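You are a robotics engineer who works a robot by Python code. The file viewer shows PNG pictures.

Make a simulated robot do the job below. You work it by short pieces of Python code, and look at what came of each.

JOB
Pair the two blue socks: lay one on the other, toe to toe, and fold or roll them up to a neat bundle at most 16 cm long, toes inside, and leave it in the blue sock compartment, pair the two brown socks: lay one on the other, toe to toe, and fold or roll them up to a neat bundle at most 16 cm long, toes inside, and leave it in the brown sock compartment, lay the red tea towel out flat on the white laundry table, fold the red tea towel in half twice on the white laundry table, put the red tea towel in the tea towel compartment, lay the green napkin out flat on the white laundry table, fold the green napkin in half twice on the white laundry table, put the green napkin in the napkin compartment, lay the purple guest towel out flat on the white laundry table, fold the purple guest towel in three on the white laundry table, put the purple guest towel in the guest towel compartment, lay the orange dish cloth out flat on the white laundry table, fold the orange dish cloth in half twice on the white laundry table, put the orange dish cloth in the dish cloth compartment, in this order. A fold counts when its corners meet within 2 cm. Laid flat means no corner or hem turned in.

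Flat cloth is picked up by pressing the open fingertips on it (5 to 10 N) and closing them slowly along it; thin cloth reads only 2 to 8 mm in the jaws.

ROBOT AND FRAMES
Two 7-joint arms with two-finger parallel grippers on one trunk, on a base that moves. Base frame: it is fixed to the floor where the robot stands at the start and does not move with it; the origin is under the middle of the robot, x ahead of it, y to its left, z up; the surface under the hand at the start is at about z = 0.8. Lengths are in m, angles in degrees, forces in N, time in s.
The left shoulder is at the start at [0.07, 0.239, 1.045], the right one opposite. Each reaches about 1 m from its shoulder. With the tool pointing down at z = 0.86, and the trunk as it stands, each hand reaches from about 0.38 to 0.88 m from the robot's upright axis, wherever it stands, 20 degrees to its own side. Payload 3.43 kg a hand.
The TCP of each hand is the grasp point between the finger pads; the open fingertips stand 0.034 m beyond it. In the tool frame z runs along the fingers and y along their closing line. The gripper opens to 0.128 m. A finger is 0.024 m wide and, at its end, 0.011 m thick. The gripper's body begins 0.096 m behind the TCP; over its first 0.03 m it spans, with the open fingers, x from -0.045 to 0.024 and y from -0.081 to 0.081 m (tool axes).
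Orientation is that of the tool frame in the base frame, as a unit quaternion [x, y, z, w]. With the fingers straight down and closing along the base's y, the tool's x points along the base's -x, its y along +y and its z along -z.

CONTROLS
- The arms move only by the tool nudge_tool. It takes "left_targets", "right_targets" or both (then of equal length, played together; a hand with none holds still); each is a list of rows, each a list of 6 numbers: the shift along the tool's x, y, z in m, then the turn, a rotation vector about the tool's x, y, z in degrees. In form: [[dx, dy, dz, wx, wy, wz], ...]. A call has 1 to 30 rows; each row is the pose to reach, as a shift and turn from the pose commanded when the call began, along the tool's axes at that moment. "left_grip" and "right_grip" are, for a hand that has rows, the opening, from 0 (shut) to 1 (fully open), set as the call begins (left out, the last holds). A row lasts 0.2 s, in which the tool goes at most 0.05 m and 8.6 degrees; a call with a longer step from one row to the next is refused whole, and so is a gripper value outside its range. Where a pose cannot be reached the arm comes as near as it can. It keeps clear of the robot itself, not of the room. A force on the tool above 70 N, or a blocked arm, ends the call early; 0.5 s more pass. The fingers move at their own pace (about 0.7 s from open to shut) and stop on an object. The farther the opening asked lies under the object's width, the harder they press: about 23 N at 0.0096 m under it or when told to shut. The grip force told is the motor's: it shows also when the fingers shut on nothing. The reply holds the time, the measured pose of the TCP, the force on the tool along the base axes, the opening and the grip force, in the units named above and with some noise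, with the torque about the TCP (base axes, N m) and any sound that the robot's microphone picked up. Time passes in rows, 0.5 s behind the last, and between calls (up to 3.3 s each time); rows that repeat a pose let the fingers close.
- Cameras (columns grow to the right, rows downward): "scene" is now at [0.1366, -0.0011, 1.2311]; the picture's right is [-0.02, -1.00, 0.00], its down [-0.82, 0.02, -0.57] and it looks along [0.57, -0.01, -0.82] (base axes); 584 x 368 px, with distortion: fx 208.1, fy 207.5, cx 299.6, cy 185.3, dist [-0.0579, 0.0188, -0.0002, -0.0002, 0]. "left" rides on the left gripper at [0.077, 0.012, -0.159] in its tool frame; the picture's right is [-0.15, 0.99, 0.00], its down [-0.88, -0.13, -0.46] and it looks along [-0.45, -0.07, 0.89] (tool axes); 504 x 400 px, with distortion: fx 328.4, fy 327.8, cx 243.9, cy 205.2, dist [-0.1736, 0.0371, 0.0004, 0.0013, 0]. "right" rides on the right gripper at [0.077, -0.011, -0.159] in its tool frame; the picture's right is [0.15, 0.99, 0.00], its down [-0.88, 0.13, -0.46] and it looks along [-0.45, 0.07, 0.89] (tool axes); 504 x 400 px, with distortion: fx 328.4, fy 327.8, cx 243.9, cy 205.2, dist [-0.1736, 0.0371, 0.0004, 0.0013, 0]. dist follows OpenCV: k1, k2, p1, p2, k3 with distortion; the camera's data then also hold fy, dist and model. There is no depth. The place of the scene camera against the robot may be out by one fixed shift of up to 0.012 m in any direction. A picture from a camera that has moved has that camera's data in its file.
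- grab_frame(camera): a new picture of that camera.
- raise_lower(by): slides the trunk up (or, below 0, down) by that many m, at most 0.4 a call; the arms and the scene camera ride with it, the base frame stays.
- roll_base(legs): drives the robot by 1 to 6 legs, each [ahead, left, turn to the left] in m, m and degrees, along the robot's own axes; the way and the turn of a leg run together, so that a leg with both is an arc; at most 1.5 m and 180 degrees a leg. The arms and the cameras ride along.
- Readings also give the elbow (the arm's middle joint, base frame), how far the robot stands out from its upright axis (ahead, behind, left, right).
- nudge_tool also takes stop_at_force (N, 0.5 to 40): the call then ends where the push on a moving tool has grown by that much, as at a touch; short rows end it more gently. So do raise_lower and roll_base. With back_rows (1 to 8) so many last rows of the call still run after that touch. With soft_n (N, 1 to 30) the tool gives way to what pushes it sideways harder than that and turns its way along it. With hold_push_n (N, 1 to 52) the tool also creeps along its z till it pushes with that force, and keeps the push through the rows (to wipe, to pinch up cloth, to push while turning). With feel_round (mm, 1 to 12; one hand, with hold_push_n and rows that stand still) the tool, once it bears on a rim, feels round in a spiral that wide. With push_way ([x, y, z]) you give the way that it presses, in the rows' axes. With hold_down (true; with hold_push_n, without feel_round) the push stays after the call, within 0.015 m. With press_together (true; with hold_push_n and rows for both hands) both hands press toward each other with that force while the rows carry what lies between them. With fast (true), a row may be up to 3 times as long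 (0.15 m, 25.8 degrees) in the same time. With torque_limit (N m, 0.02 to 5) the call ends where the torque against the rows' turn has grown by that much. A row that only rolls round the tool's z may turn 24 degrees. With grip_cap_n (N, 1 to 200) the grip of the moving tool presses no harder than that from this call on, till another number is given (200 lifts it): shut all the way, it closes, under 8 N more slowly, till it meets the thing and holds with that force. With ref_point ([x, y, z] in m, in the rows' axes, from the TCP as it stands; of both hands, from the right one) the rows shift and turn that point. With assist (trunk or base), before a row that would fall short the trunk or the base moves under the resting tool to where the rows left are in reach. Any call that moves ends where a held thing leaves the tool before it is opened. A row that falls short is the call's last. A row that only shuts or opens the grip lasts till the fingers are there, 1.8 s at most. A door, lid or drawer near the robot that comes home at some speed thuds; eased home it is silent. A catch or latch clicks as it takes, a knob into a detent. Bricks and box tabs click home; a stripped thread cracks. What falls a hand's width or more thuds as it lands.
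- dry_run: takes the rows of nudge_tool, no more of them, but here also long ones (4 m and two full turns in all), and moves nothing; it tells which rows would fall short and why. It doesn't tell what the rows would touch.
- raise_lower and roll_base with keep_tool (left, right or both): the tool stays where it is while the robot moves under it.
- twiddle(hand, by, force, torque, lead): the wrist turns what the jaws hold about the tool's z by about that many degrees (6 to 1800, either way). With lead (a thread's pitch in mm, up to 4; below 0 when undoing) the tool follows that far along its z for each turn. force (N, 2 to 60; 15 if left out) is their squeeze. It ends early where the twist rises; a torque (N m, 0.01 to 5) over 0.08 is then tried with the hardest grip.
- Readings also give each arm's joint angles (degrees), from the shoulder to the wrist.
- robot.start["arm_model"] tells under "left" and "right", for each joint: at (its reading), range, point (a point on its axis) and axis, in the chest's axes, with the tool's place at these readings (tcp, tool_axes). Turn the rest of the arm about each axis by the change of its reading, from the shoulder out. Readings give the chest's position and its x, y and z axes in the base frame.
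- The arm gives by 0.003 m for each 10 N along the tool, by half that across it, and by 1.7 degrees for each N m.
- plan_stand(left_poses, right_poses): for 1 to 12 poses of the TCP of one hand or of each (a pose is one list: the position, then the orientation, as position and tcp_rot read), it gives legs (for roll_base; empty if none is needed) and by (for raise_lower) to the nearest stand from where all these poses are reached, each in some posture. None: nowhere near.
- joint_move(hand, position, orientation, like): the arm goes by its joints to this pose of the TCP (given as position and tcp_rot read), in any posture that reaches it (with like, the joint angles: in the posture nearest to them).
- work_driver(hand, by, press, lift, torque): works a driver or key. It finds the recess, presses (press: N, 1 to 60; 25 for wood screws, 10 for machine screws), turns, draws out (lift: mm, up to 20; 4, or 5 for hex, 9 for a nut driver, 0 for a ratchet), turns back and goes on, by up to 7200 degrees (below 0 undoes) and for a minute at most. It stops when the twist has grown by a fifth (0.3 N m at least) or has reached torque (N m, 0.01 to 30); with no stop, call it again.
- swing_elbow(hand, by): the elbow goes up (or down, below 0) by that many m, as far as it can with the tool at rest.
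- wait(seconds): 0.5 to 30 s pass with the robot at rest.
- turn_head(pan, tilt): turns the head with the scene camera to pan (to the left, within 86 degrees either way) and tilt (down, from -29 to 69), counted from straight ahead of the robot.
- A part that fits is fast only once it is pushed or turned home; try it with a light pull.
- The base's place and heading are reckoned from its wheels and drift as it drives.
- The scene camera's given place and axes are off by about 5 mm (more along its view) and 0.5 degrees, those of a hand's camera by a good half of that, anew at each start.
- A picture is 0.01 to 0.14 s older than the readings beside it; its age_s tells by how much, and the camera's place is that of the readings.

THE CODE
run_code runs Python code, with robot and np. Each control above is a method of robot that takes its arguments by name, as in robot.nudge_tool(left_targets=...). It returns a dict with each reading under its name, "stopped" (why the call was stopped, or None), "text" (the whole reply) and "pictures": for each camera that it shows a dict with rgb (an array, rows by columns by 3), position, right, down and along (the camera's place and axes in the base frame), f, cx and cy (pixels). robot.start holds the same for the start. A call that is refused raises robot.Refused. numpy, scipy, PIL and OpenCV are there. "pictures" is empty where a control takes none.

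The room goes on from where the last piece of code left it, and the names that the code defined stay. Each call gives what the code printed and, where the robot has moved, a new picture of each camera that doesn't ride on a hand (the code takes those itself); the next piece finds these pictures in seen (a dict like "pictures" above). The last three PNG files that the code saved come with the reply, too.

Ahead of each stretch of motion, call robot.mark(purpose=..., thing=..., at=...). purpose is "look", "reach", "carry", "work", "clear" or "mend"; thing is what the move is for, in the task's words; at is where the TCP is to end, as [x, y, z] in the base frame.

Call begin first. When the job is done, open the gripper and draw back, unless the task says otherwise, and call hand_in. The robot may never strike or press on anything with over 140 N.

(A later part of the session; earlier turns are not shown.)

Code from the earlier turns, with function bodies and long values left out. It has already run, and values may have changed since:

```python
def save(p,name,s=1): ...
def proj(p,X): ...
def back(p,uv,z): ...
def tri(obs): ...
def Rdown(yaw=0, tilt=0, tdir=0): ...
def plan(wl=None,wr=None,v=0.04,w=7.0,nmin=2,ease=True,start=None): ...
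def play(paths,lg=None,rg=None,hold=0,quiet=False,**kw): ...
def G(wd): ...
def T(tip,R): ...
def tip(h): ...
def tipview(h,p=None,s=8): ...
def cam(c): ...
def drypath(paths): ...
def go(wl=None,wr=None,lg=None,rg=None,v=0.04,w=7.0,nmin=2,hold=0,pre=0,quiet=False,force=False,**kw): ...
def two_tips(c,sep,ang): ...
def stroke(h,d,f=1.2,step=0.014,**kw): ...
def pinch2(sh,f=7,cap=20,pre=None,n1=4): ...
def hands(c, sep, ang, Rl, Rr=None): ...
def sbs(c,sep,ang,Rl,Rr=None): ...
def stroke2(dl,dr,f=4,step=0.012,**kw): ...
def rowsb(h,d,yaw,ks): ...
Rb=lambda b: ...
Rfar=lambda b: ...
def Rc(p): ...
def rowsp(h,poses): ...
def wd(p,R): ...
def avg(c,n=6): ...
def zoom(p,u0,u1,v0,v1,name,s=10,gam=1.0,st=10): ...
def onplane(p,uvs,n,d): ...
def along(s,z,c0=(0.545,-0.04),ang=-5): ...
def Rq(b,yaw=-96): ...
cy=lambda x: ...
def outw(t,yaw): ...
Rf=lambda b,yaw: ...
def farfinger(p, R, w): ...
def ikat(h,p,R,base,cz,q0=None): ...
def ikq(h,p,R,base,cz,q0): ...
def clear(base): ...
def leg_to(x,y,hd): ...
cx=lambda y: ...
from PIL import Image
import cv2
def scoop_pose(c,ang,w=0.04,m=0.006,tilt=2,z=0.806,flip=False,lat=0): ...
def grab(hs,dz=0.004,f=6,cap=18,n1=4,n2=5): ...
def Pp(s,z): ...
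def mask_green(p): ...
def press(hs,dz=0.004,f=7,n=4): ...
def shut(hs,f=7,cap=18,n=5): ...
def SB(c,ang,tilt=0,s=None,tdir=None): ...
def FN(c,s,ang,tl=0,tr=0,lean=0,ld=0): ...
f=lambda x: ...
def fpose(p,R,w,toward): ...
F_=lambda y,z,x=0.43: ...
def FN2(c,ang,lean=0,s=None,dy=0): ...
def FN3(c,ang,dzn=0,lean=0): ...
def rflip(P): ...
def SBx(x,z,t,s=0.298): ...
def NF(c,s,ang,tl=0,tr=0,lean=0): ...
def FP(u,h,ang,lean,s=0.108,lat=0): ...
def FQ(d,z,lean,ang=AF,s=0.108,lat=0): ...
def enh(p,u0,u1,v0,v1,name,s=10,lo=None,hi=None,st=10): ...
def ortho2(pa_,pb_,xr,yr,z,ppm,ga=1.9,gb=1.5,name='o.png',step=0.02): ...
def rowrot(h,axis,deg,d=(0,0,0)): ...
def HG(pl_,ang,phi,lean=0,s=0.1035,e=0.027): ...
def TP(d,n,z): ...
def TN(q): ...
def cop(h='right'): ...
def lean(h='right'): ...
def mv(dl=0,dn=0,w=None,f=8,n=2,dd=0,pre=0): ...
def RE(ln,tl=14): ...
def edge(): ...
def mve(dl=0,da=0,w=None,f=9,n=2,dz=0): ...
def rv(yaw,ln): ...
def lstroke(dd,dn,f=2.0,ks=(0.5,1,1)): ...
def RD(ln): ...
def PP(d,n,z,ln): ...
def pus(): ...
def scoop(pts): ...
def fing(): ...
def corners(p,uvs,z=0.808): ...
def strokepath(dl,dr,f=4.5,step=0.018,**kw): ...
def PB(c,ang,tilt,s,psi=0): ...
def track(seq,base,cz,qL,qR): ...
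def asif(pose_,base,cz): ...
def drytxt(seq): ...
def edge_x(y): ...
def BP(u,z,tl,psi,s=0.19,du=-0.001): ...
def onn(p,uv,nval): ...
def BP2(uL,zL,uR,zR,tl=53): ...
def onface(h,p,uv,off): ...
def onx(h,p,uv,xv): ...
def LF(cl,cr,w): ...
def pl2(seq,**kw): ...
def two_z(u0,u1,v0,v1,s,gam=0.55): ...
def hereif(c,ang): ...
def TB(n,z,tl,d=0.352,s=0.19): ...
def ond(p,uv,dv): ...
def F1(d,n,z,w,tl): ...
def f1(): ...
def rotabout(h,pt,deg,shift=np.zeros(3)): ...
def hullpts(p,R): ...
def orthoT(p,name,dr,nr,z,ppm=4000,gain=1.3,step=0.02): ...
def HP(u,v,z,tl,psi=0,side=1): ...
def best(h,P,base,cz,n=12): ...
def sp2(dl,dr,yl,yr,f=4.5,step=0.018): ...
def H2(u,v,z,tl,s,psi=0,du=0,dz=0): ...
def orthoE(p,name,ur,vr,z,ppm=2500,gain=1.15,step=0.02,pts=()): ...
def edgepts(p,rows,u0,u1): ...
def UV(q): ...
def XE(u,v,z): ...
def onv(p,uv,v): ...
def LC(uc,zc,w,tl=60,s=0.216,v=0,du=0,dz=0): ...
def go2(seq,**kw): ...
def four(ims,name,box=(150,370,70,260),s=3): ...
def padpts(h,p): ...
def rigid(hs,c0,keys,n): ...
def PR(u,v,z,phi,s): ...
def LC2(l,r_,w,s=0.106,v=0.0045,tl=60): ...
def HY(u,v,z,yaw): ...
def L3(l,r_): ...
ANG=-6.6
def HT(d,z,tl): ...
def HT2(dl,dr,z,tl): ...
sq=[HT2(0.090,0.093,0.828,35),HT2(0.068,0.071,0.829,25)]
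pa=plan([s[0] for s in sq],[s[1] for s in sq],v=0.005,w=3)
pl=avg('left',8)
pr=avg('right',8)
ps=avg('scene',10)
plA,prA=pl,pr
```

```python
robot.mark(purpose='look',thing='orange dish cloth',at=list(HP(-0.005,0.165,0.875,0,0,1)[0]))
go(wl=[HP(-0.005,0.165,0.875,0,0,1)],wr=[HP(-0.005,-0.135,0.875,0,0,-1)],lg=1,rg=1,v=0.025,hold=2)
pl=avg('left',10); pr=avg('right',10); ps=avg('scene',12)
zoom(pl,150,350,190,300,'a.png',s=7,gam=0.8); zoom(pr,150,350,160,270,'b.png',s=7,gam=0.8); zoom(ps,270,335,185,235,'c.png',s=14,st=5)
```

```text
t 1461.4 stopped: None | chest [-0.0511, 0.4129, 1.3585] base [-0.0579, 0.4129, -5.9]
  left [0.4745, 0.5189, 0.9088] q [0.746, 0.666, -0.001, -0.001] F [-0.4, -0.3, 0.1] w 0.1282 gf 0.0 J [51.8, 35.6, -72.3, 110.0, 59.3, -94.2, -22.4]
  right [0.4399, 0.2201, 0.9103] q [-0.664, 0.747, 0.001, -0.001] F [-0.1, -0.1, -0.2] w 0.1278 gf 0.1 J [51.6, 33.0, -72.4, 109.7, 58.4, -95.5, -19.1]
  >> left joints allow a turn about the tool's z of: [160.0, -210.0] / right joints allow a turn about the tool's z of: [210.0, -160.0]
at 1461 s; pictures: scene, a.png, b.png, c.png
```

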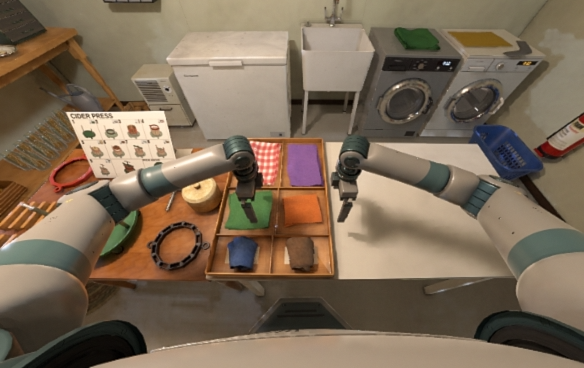

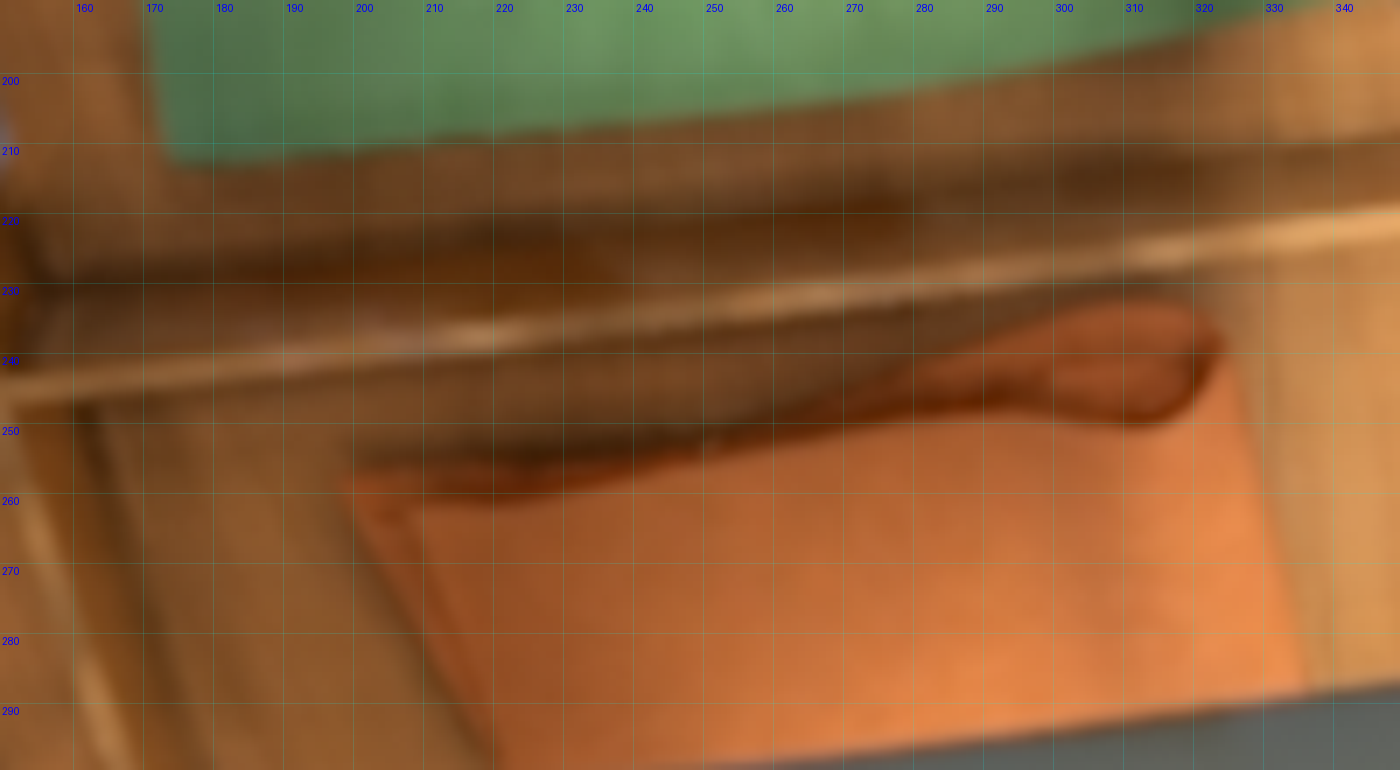

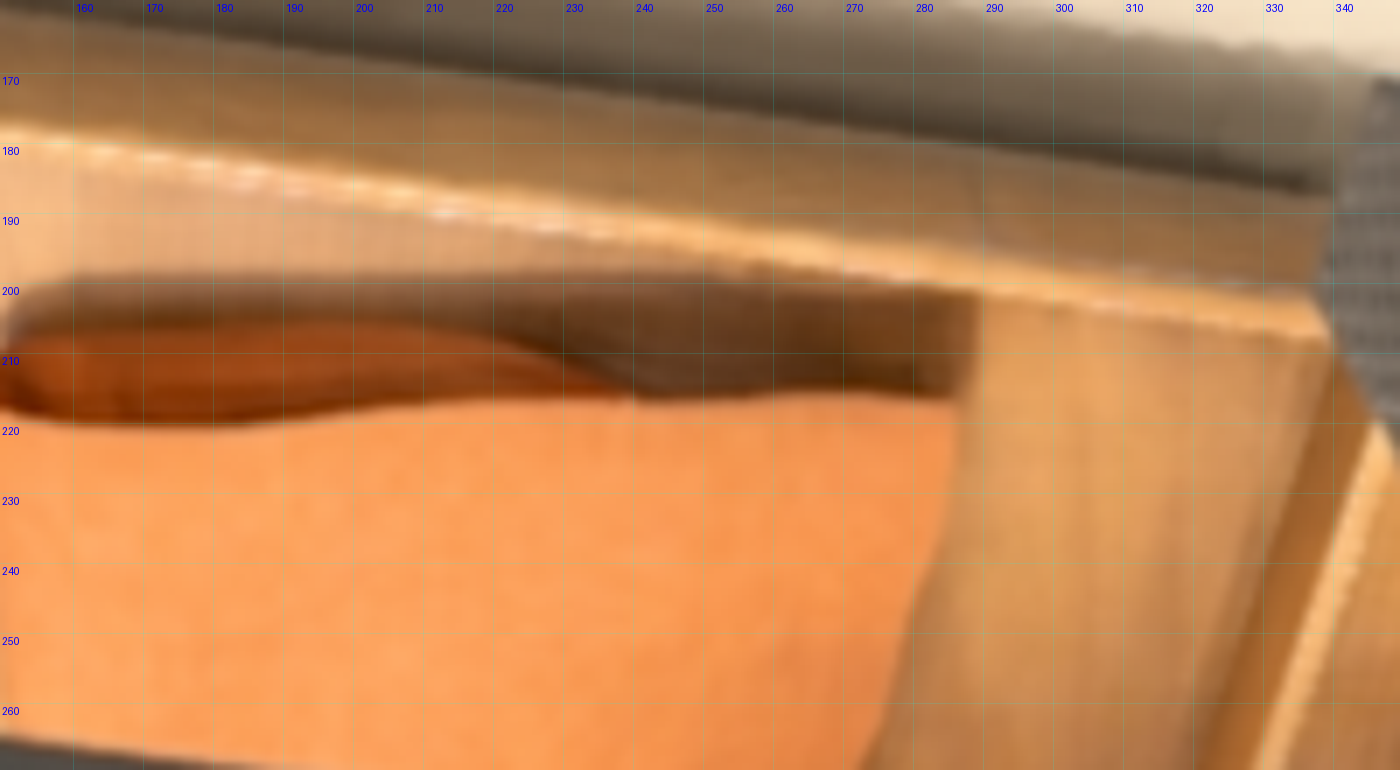

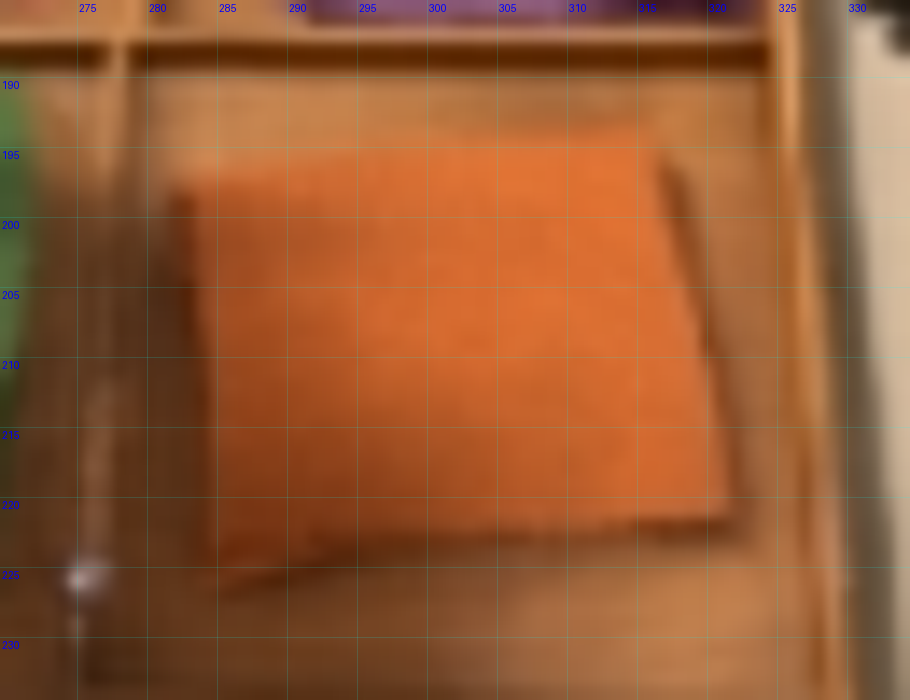

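```python
def HYt(u,v,z,yaw,tl): return T(XE(u,v,z),Rdown(ANG+yaw,tl,ANG))
wr=[HYt(-0.04,-0.10,0.885,50,10),HYt(-0.075,-0.035,0.875,0,27)]
pa=plan(None,wr,0.03,8); print(drypath(pa))
robot.mark(purpose='look',thing='orange dish cloth',at=list(wr[-1][0]))
go(wr=wr,v=0.03,w=8,hold=1)
pr=avg('right',10); save(pr,'a.png',2); print(TN(pr['position']))
```

```text
True
t 1464.6 stopped: None | chest [-0.0531, 0.4136, 1.3571] base [-0.0579, 0.4129, -5.9]
  left [0.4745, 0.519, 0.9087] q [0.746, 0.666, -0.001, -0.001] F [-0.2, 0.0, -0.3] w 0.1282 gf 0.1 J [51.8, 35.5, -72.3, 109.8, 59.3, -94.2, -22.4]
  right [0.3684, 0.3301, 0.9043] q [0.057, 0.97, -0.013, 0.235] F [-0.5, -0.4, 0.4] w 0.1278 gf 0.1 J [26.2, 18.6, -68.4, 127.9, 5.9, -110.3, 72.4]
  >> right joints allow a turn about the tool's z of: [130.0, -330.0]
(np.float64(-0.1142), np.float64(-0.1561), np.float64(1.0088))
at 1465 s; pictures: scene, a.png
```

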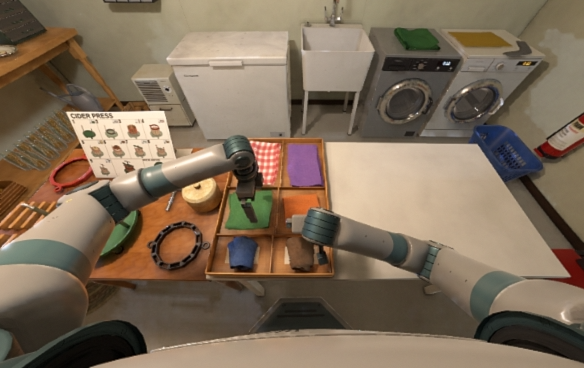

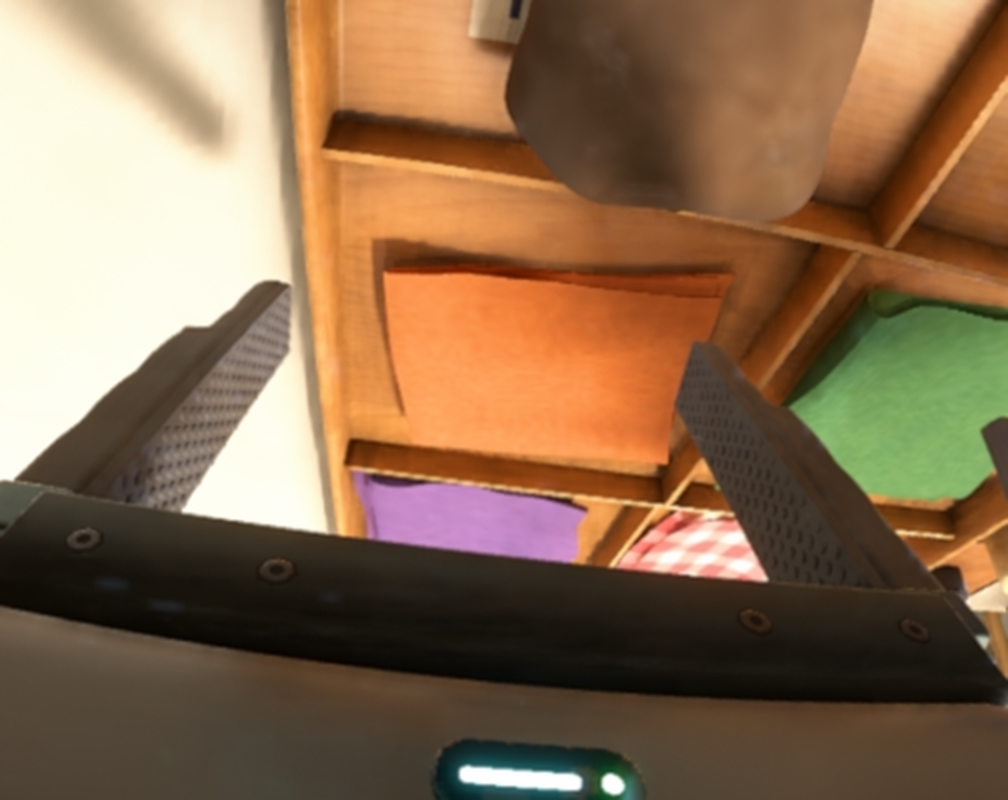

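```python
pr=avg('right',16)
zoom(pr,180,290,112,160,'a.png',s=12,gam=0.65,st=5); zoom(pr,290,380,122,165,'b.png',s=14,gam=0.75,st=5)
prH=pr
```

```text
at 1465 s; pictures: a.png, b.png
```

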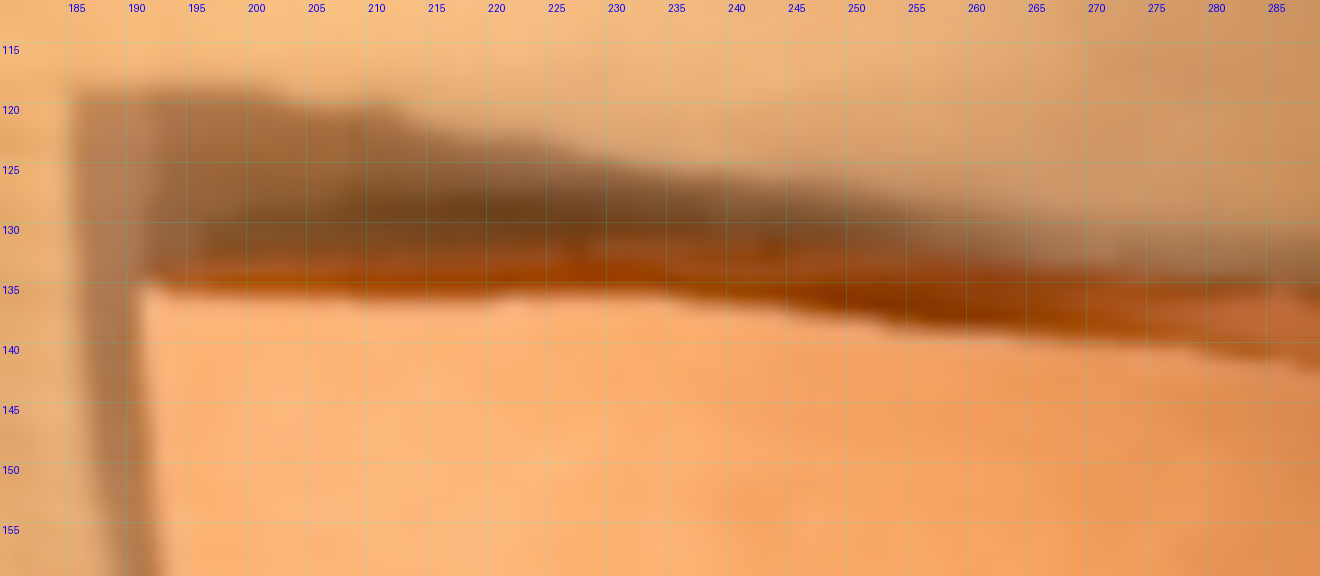

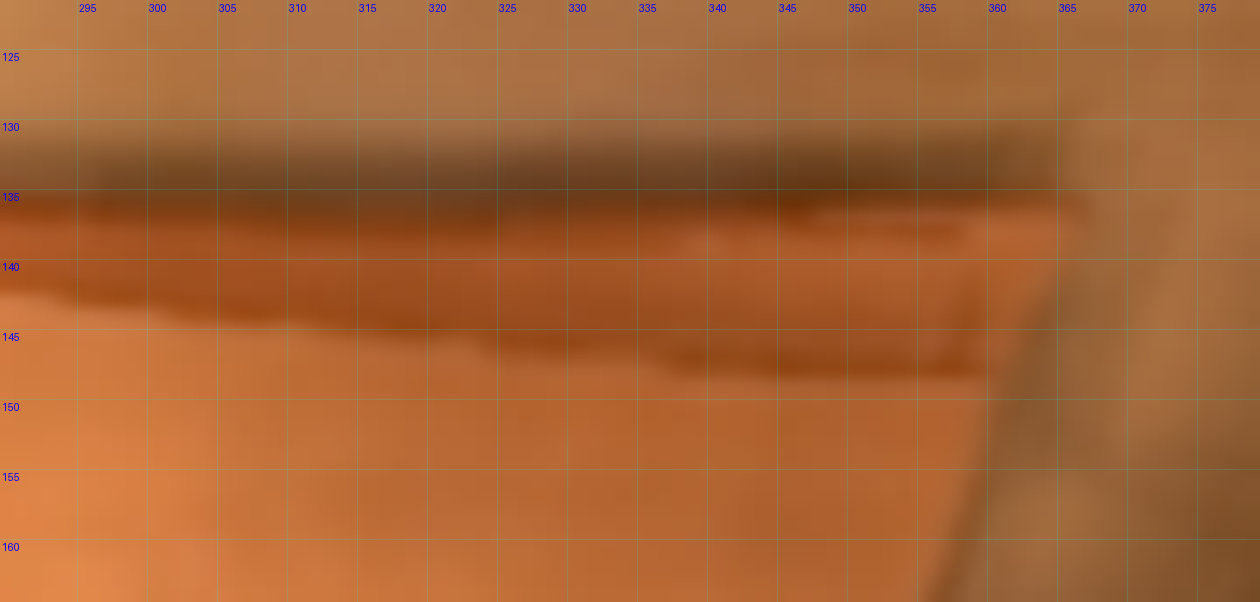

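```python
def uvA(p,d,n,z=0.814): return tuple(proj(p,np.array([TP(d,n,z)]))[0])
def tt(o):
    a=tri(o); return TN(a[0]),a[1]
print('loop top L',tt([(plA,uvA(plA,0.166,-0.0452)),(pl,(312.5,250.5))]))
print('loop bottom L',tt([(plA,uvA(plA,0.162,-0.033)),(pl,(311,232))]))
print('top edge mid L',tt([(plA,uvA(plA,0.14,-0.0442)),(pl,(286,248.3))]))
print('top corner L',tt([(plA,(215,161.5)),(pl,(207.5,262.5))]),tt([(prA,uvA(prA,0.0605,-0.052)),(prH,(360.3,148.5))]))
print('low corner L',tt([(plA,(205,159))  ,(pl,(198,257.5))]))
print('top corner R',tt([(prA,(268.5,138.5)),(prH,(191,135))]))
print('nose R',tt([(prA,uvA(prA,0.1895,-0.171)),(prH,(206,222))]))
for uv in ((227,131.5),(250,132),(290,135.5),(210,133)): print(uv,[TN(back(prH,[uv],z)[0]) for z in (0.808,0.814)])
print('shadow corner',TN(back(prH,[(185.3,119)],0.806)[0]))
```

```text
loop top L ((np.float64(0.1623), np.float64(-0.0409), np.float64(0.8271)), [0.0007, 0.0007])
loop bottom L ((np.float64(0.1645), np.float64(-0.0357), np.float64(0.8039)), [0.0003, 0.0003])
top edge mid L ((np.float64(0.1397), np.float64(-0.0444), np.float64(0.8128)), [0.0005, 0.0005])
top corner L ((np.float64(0.0629), np.float64(-0.0492), np.float64(0.8119)), [0.0004, 0.0004]) ((np.float64(0.0606), np.float64(-0.0528), np.float64(0.8148)), [0.0002, 0.0002])
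low corner L ((np.float64(0.0528), np.float64(-0.0481), np.float64(0.8031)), [0.0002, 0.0002])
top corner R ((np.float64(0.065), np.float64(-0.1891), np.float64(0.8212)), [0.0002, 0.0002])
nose R ((np.float64(0.1862), np.float64(-0.1743), np.float64(0.8237)), [0.0001, 0.0001])
(227, 131.5) [(np.float64(0.0686), np.float64(-0.162), np.float64(0.808)), (np.float64(0.0632), np.float64(-0.1618), np.float64(0.814))]
(250, 132) [(np.float64(0.066), np.float64(-0.1435), np.float64(0.808)), (np.float64(0.0606), np.float64(-0.1438), np.float64(0.814))]
(290, 135.5) [(np.float64(0.0639), np.float64(-0.1109), np.float64(0.808)), (np.float64(0.0586), np.float64(-0.1122), np.float64(0.814))]
(210, 133) [(np.float64(0.0726), np.float64(-0.1758), np.float64(0.808)), (np.float64(0.067), np.float64(-0.1752), np.float64(0.814))]
shadow corner (np.float64(0.0624), np.float64(-0.1965), np.float64(0.806))
at 1465 s; pictures: none, as the robot has not moved
```

```python
wr=[HYt(-0.095,-0.05,0.862,0,47)]
pa=plan(None,wr,0.03,7); ok=drypath(pa); print(ok)
if ok:
    robot.mark(purpose='look',thing='orange dish cloth',at=list(wr[-1][0]))
    go(wr=wr,v=0.03,w=7,hold=1)
    pr=avg('right',16); save(pr,'a.png',2); print(TN(pr['position']))
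    c=proj(pr,np.array([TP(0.065,-0.189,0.821)]))[0].astype(int); zoom(pr,c[0]-15,c[0]+95,c[1]-28,c[1]+22,'b.png',s=12,gam=0.65,st=5)
```

```text
True
t 1465.9 stopped: None | chest [-0.0531, 0.4143, 1.3563] base [-0.0579, 0.4129, -5.9]
  left [0.4745, 0.5191, 0.9088] q [0.746, 0.666, -0.001, -0.001] F [-0.1, 0.0, -0.7] w 0.1282 gf 0.1 J [51.8, 35.5, -72.3, 109.8, 59.4, -94.3, -22.5]
  right [0.3341, 0.3191, 0.8856] q [0.051, 0.916, -0.024, 0.397] F [-0.3, 0.0, -0.5] w 0.1278 gf 0.0 J [20.5, 23.9, -83.4, 129.5, -24.4, -102.2, 78.4]
  >> right joints allow a turn about the tool's z of: [140.0, -330.0]
(np.float64(-0.1729), np.float64(-0.1699), np.float64(0.9377))
at 1466 s; pictures: scene, a.png, b.png
```

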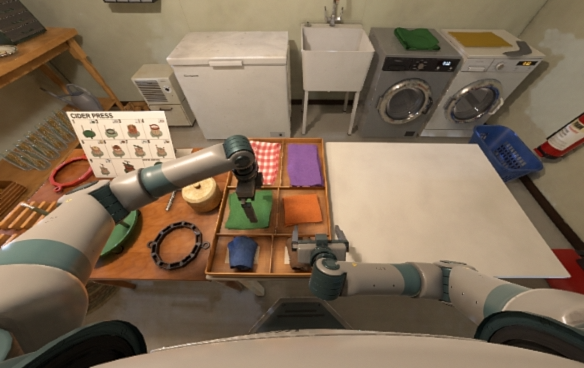

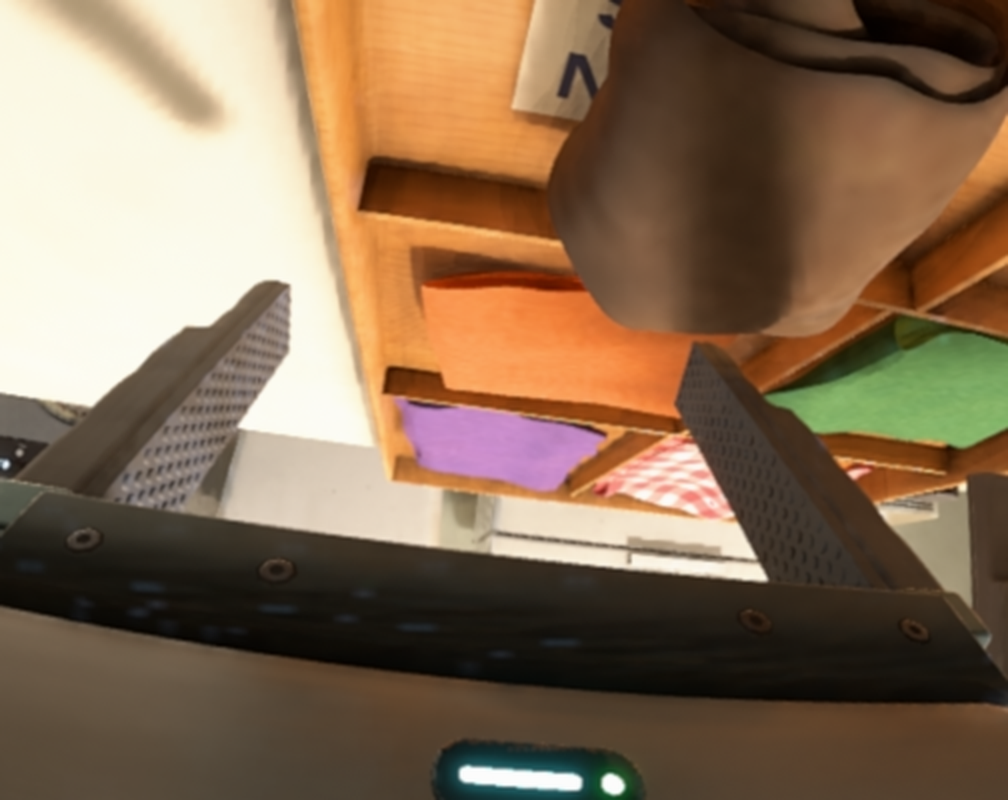

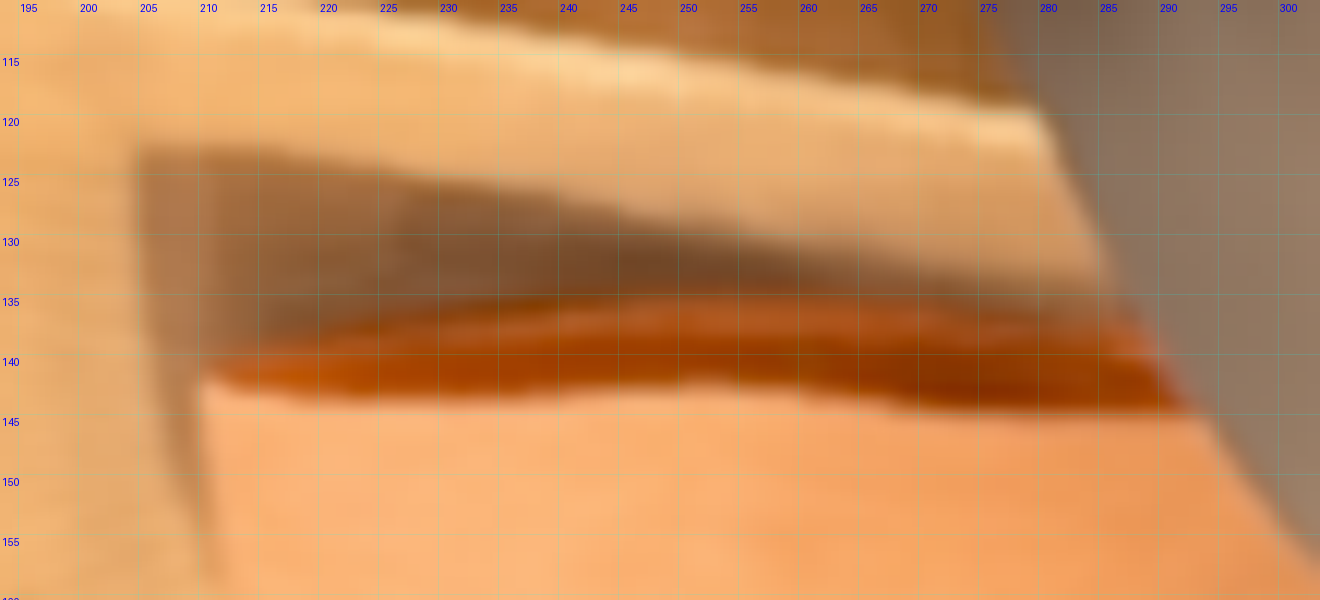

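```python
pr=avg('right',40); prL=pr
def enh2(p,u0,u1,v0,v1,name,s=14,lo=40,hi=190):
    a=np.asarray(p['rgb'],float)[v0:v1,u0:u1]
    b=cv2.GaussianBlur(a,(0,0),1.2); a2=a+1.2*(a-b)
    L=np.clip((a2[...,0]-lo)/(hi-lo),0,1); G_=np.clip((a2[...,1]-20)/90,0,1); C=np.clip((a[...,0]/(a[...,1]+1)-1.3)/1.3,0,1)
    ims=[np.asarray(Image.fromarray((x*255).astype(np.uint8)).resize(((u1-u0)*s,(v1-v0)*s),Image.BICUBIC)) for x in (L,G_,C)]
    Image.fromarray(np.concatenate(ims,0)).save(name)
enh2(pr,200,295,122,150,'a.png',lo=90,hi=200)
enh2(prH,185,280,120,146,'b.png',lo=70,hi=200)
print(np.round(pr['rgb'][128:146,[216,222,230,240,250,270],0]).T); print(np.round(pr['rgb'][128:146,[216,222,230,240,250,270],1]).T)
```

```text
[[120. 118. 114. 110. 106. 106. 106. 104. 100.  98. 102. 118. 144. 160.
  164. 190. 237. 250.]
 [118. 113. 109. 102.  97.  97.  98.  94.  93.  96. 105. 127. 141. 146.
  148. 161. 202. 243.]
 [102.  97.  92.  88.  84.  86.  90.  91.  91. 100. 120. 127. 128. 128.
  133. 151. 197. 243.]
 [117. 103.  92.  82.  79.  78.  80.  85. 100. 131. 141. 129. 122. 123.
  130. 162. 211. 246.]
 [174. 142. 109.  86.  75.  74.  80.  98. 126. 138. 136. 123. 118. 121.
  136. 184. 236. 247.]
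 [194. 187. 180. 167. 146. 120. 102. 101. 112. 130. 129. 115. 102.  97.
   96.  99. 130. 186.]]
[[ 64.  63.  60.  58.  56.  56.  57.  56.  53.  52.  49.  50.  55.  54.
   52.  81. 133. 149.]
 [ 62.  60.  58.  54.  51.  51.  54.  50.  47.  43.  38.  43.  45.  41.
   40.  54.  97. 142.]
 [ 54.  52.  49.  46.  44.  46.  48.  45.  36.  33.  41.  39.  34.  31.
   33.  48.  94. 141.]
 [ 65.  57.  49.  42.  39.  38.  37.  33.  33.  47.  48.  35.  29.  29.
   34.  61. 108. 144.]
 [108.  84.  61.  46.  37.  36.  35.  37.  45.  44.  41.  31.  28.  30.
   44.  88. 137. 145.]
 [118. 113. 108. 100.  86.  67.  52.  45.  42.  46.  41.  31.  24.  23.
   23.  21.  43.  87.]]
at 1466 s; pictures: a.png, b.png
```

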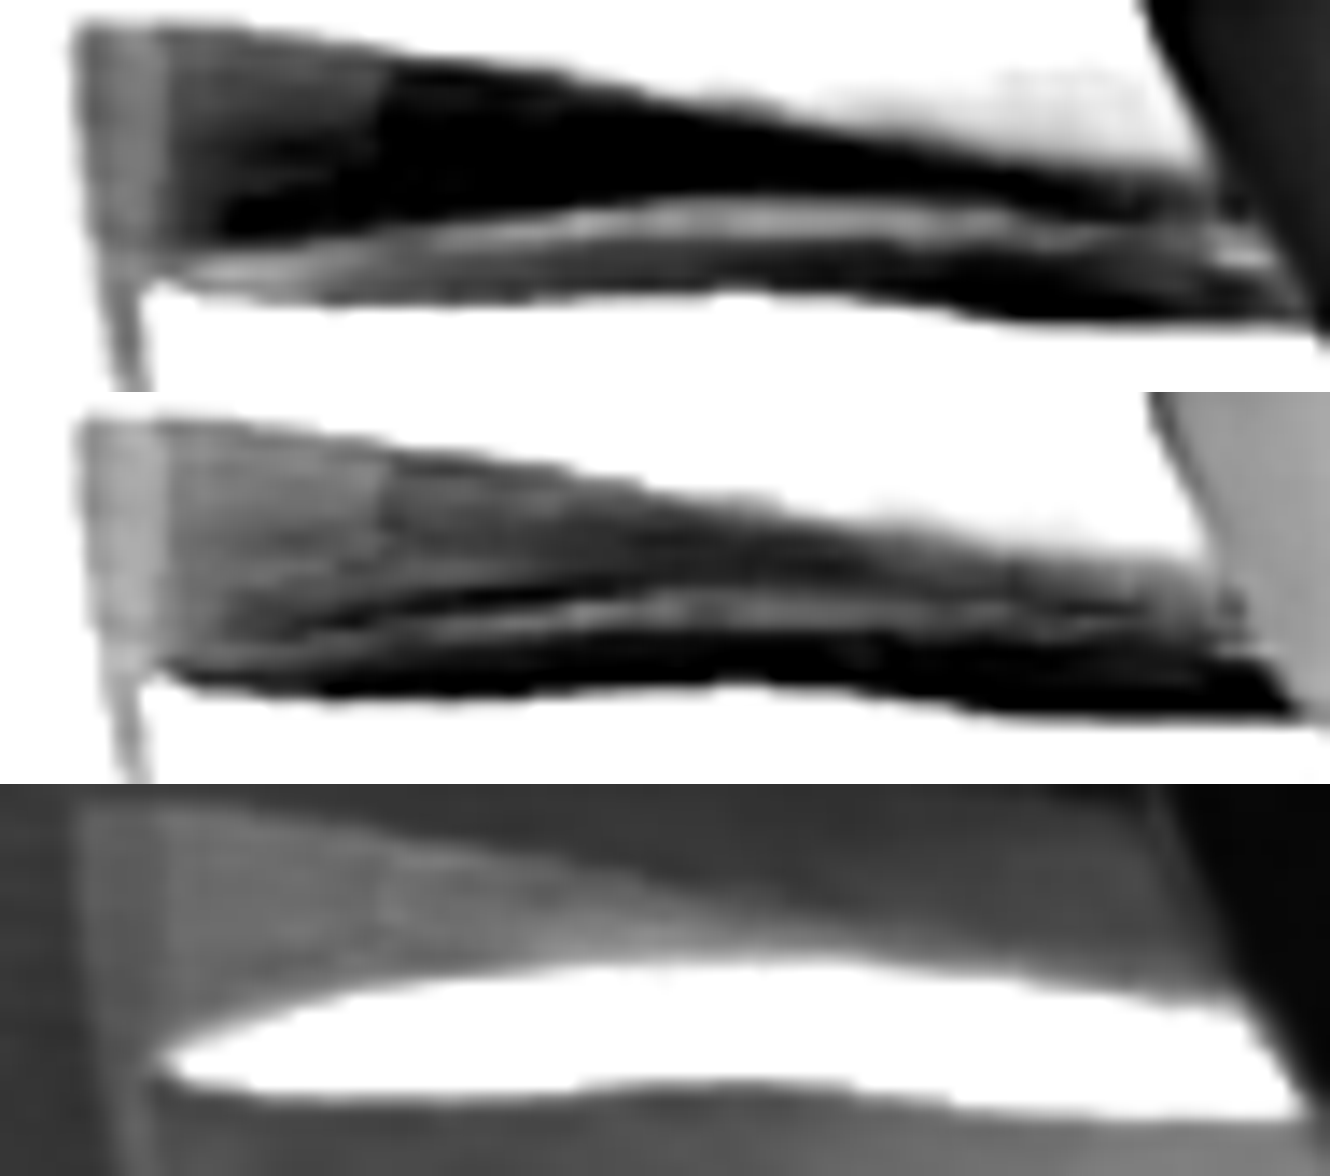

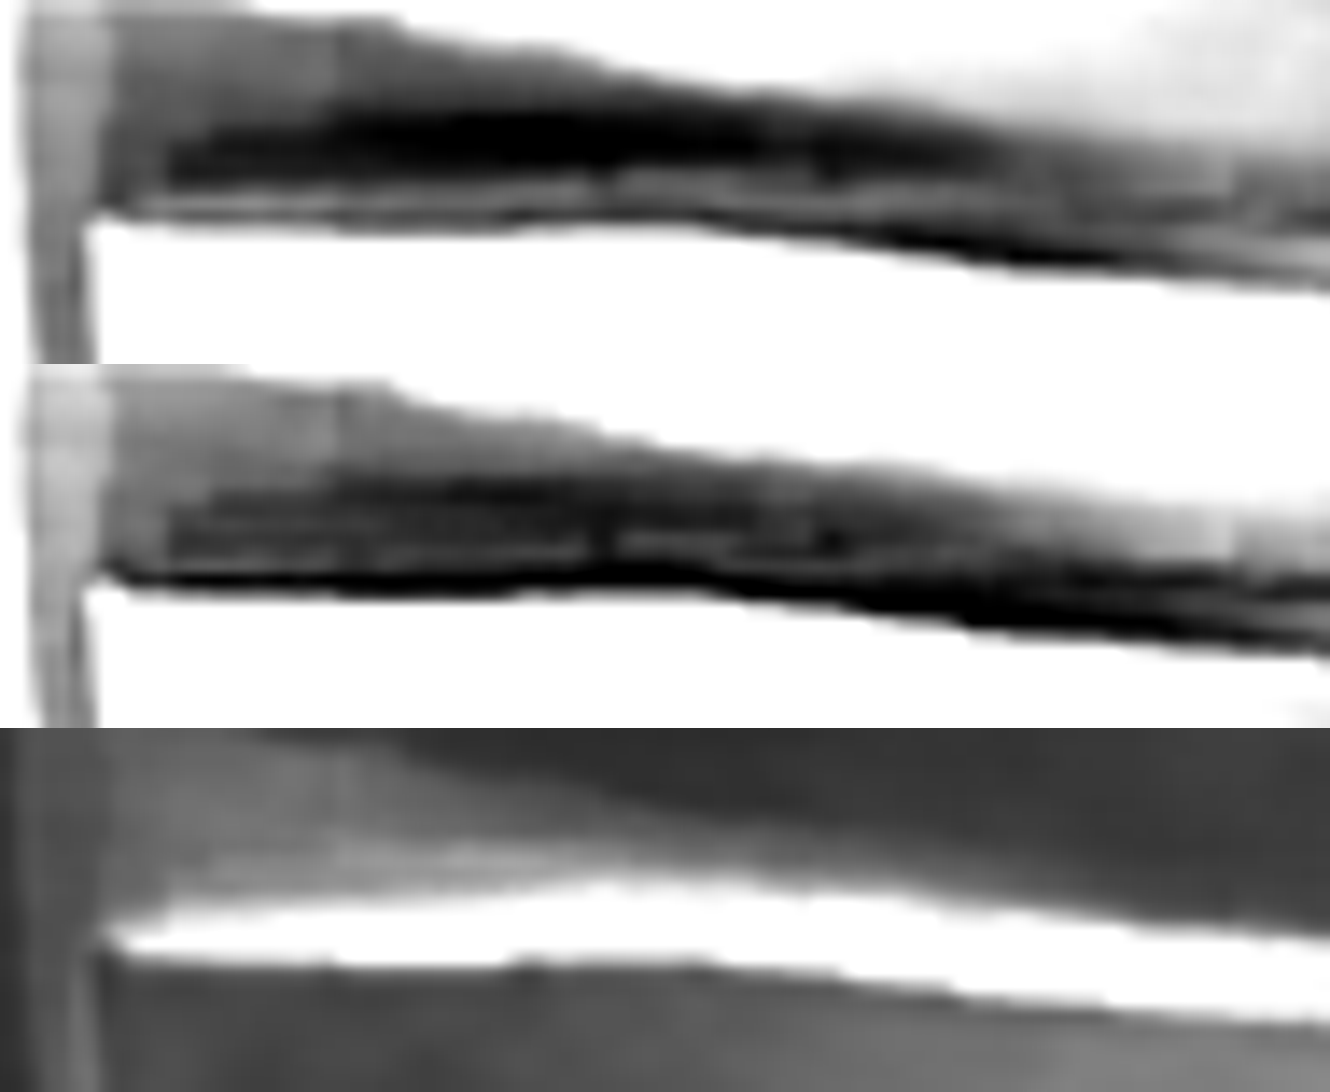

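```python
pl=avg('left',50)
enh2(pl,190,290,240,270,'a.png',lo=50,hi=190)
zoom(pl,190,290,238,272,'b.png',s=14,gam=0.55,st=10)
enh2(plA,200,300,138,168,'c.png',lo=150,hi=255)
```

```text
at 1466 s; pictures: a.png, b.png, c.png
```

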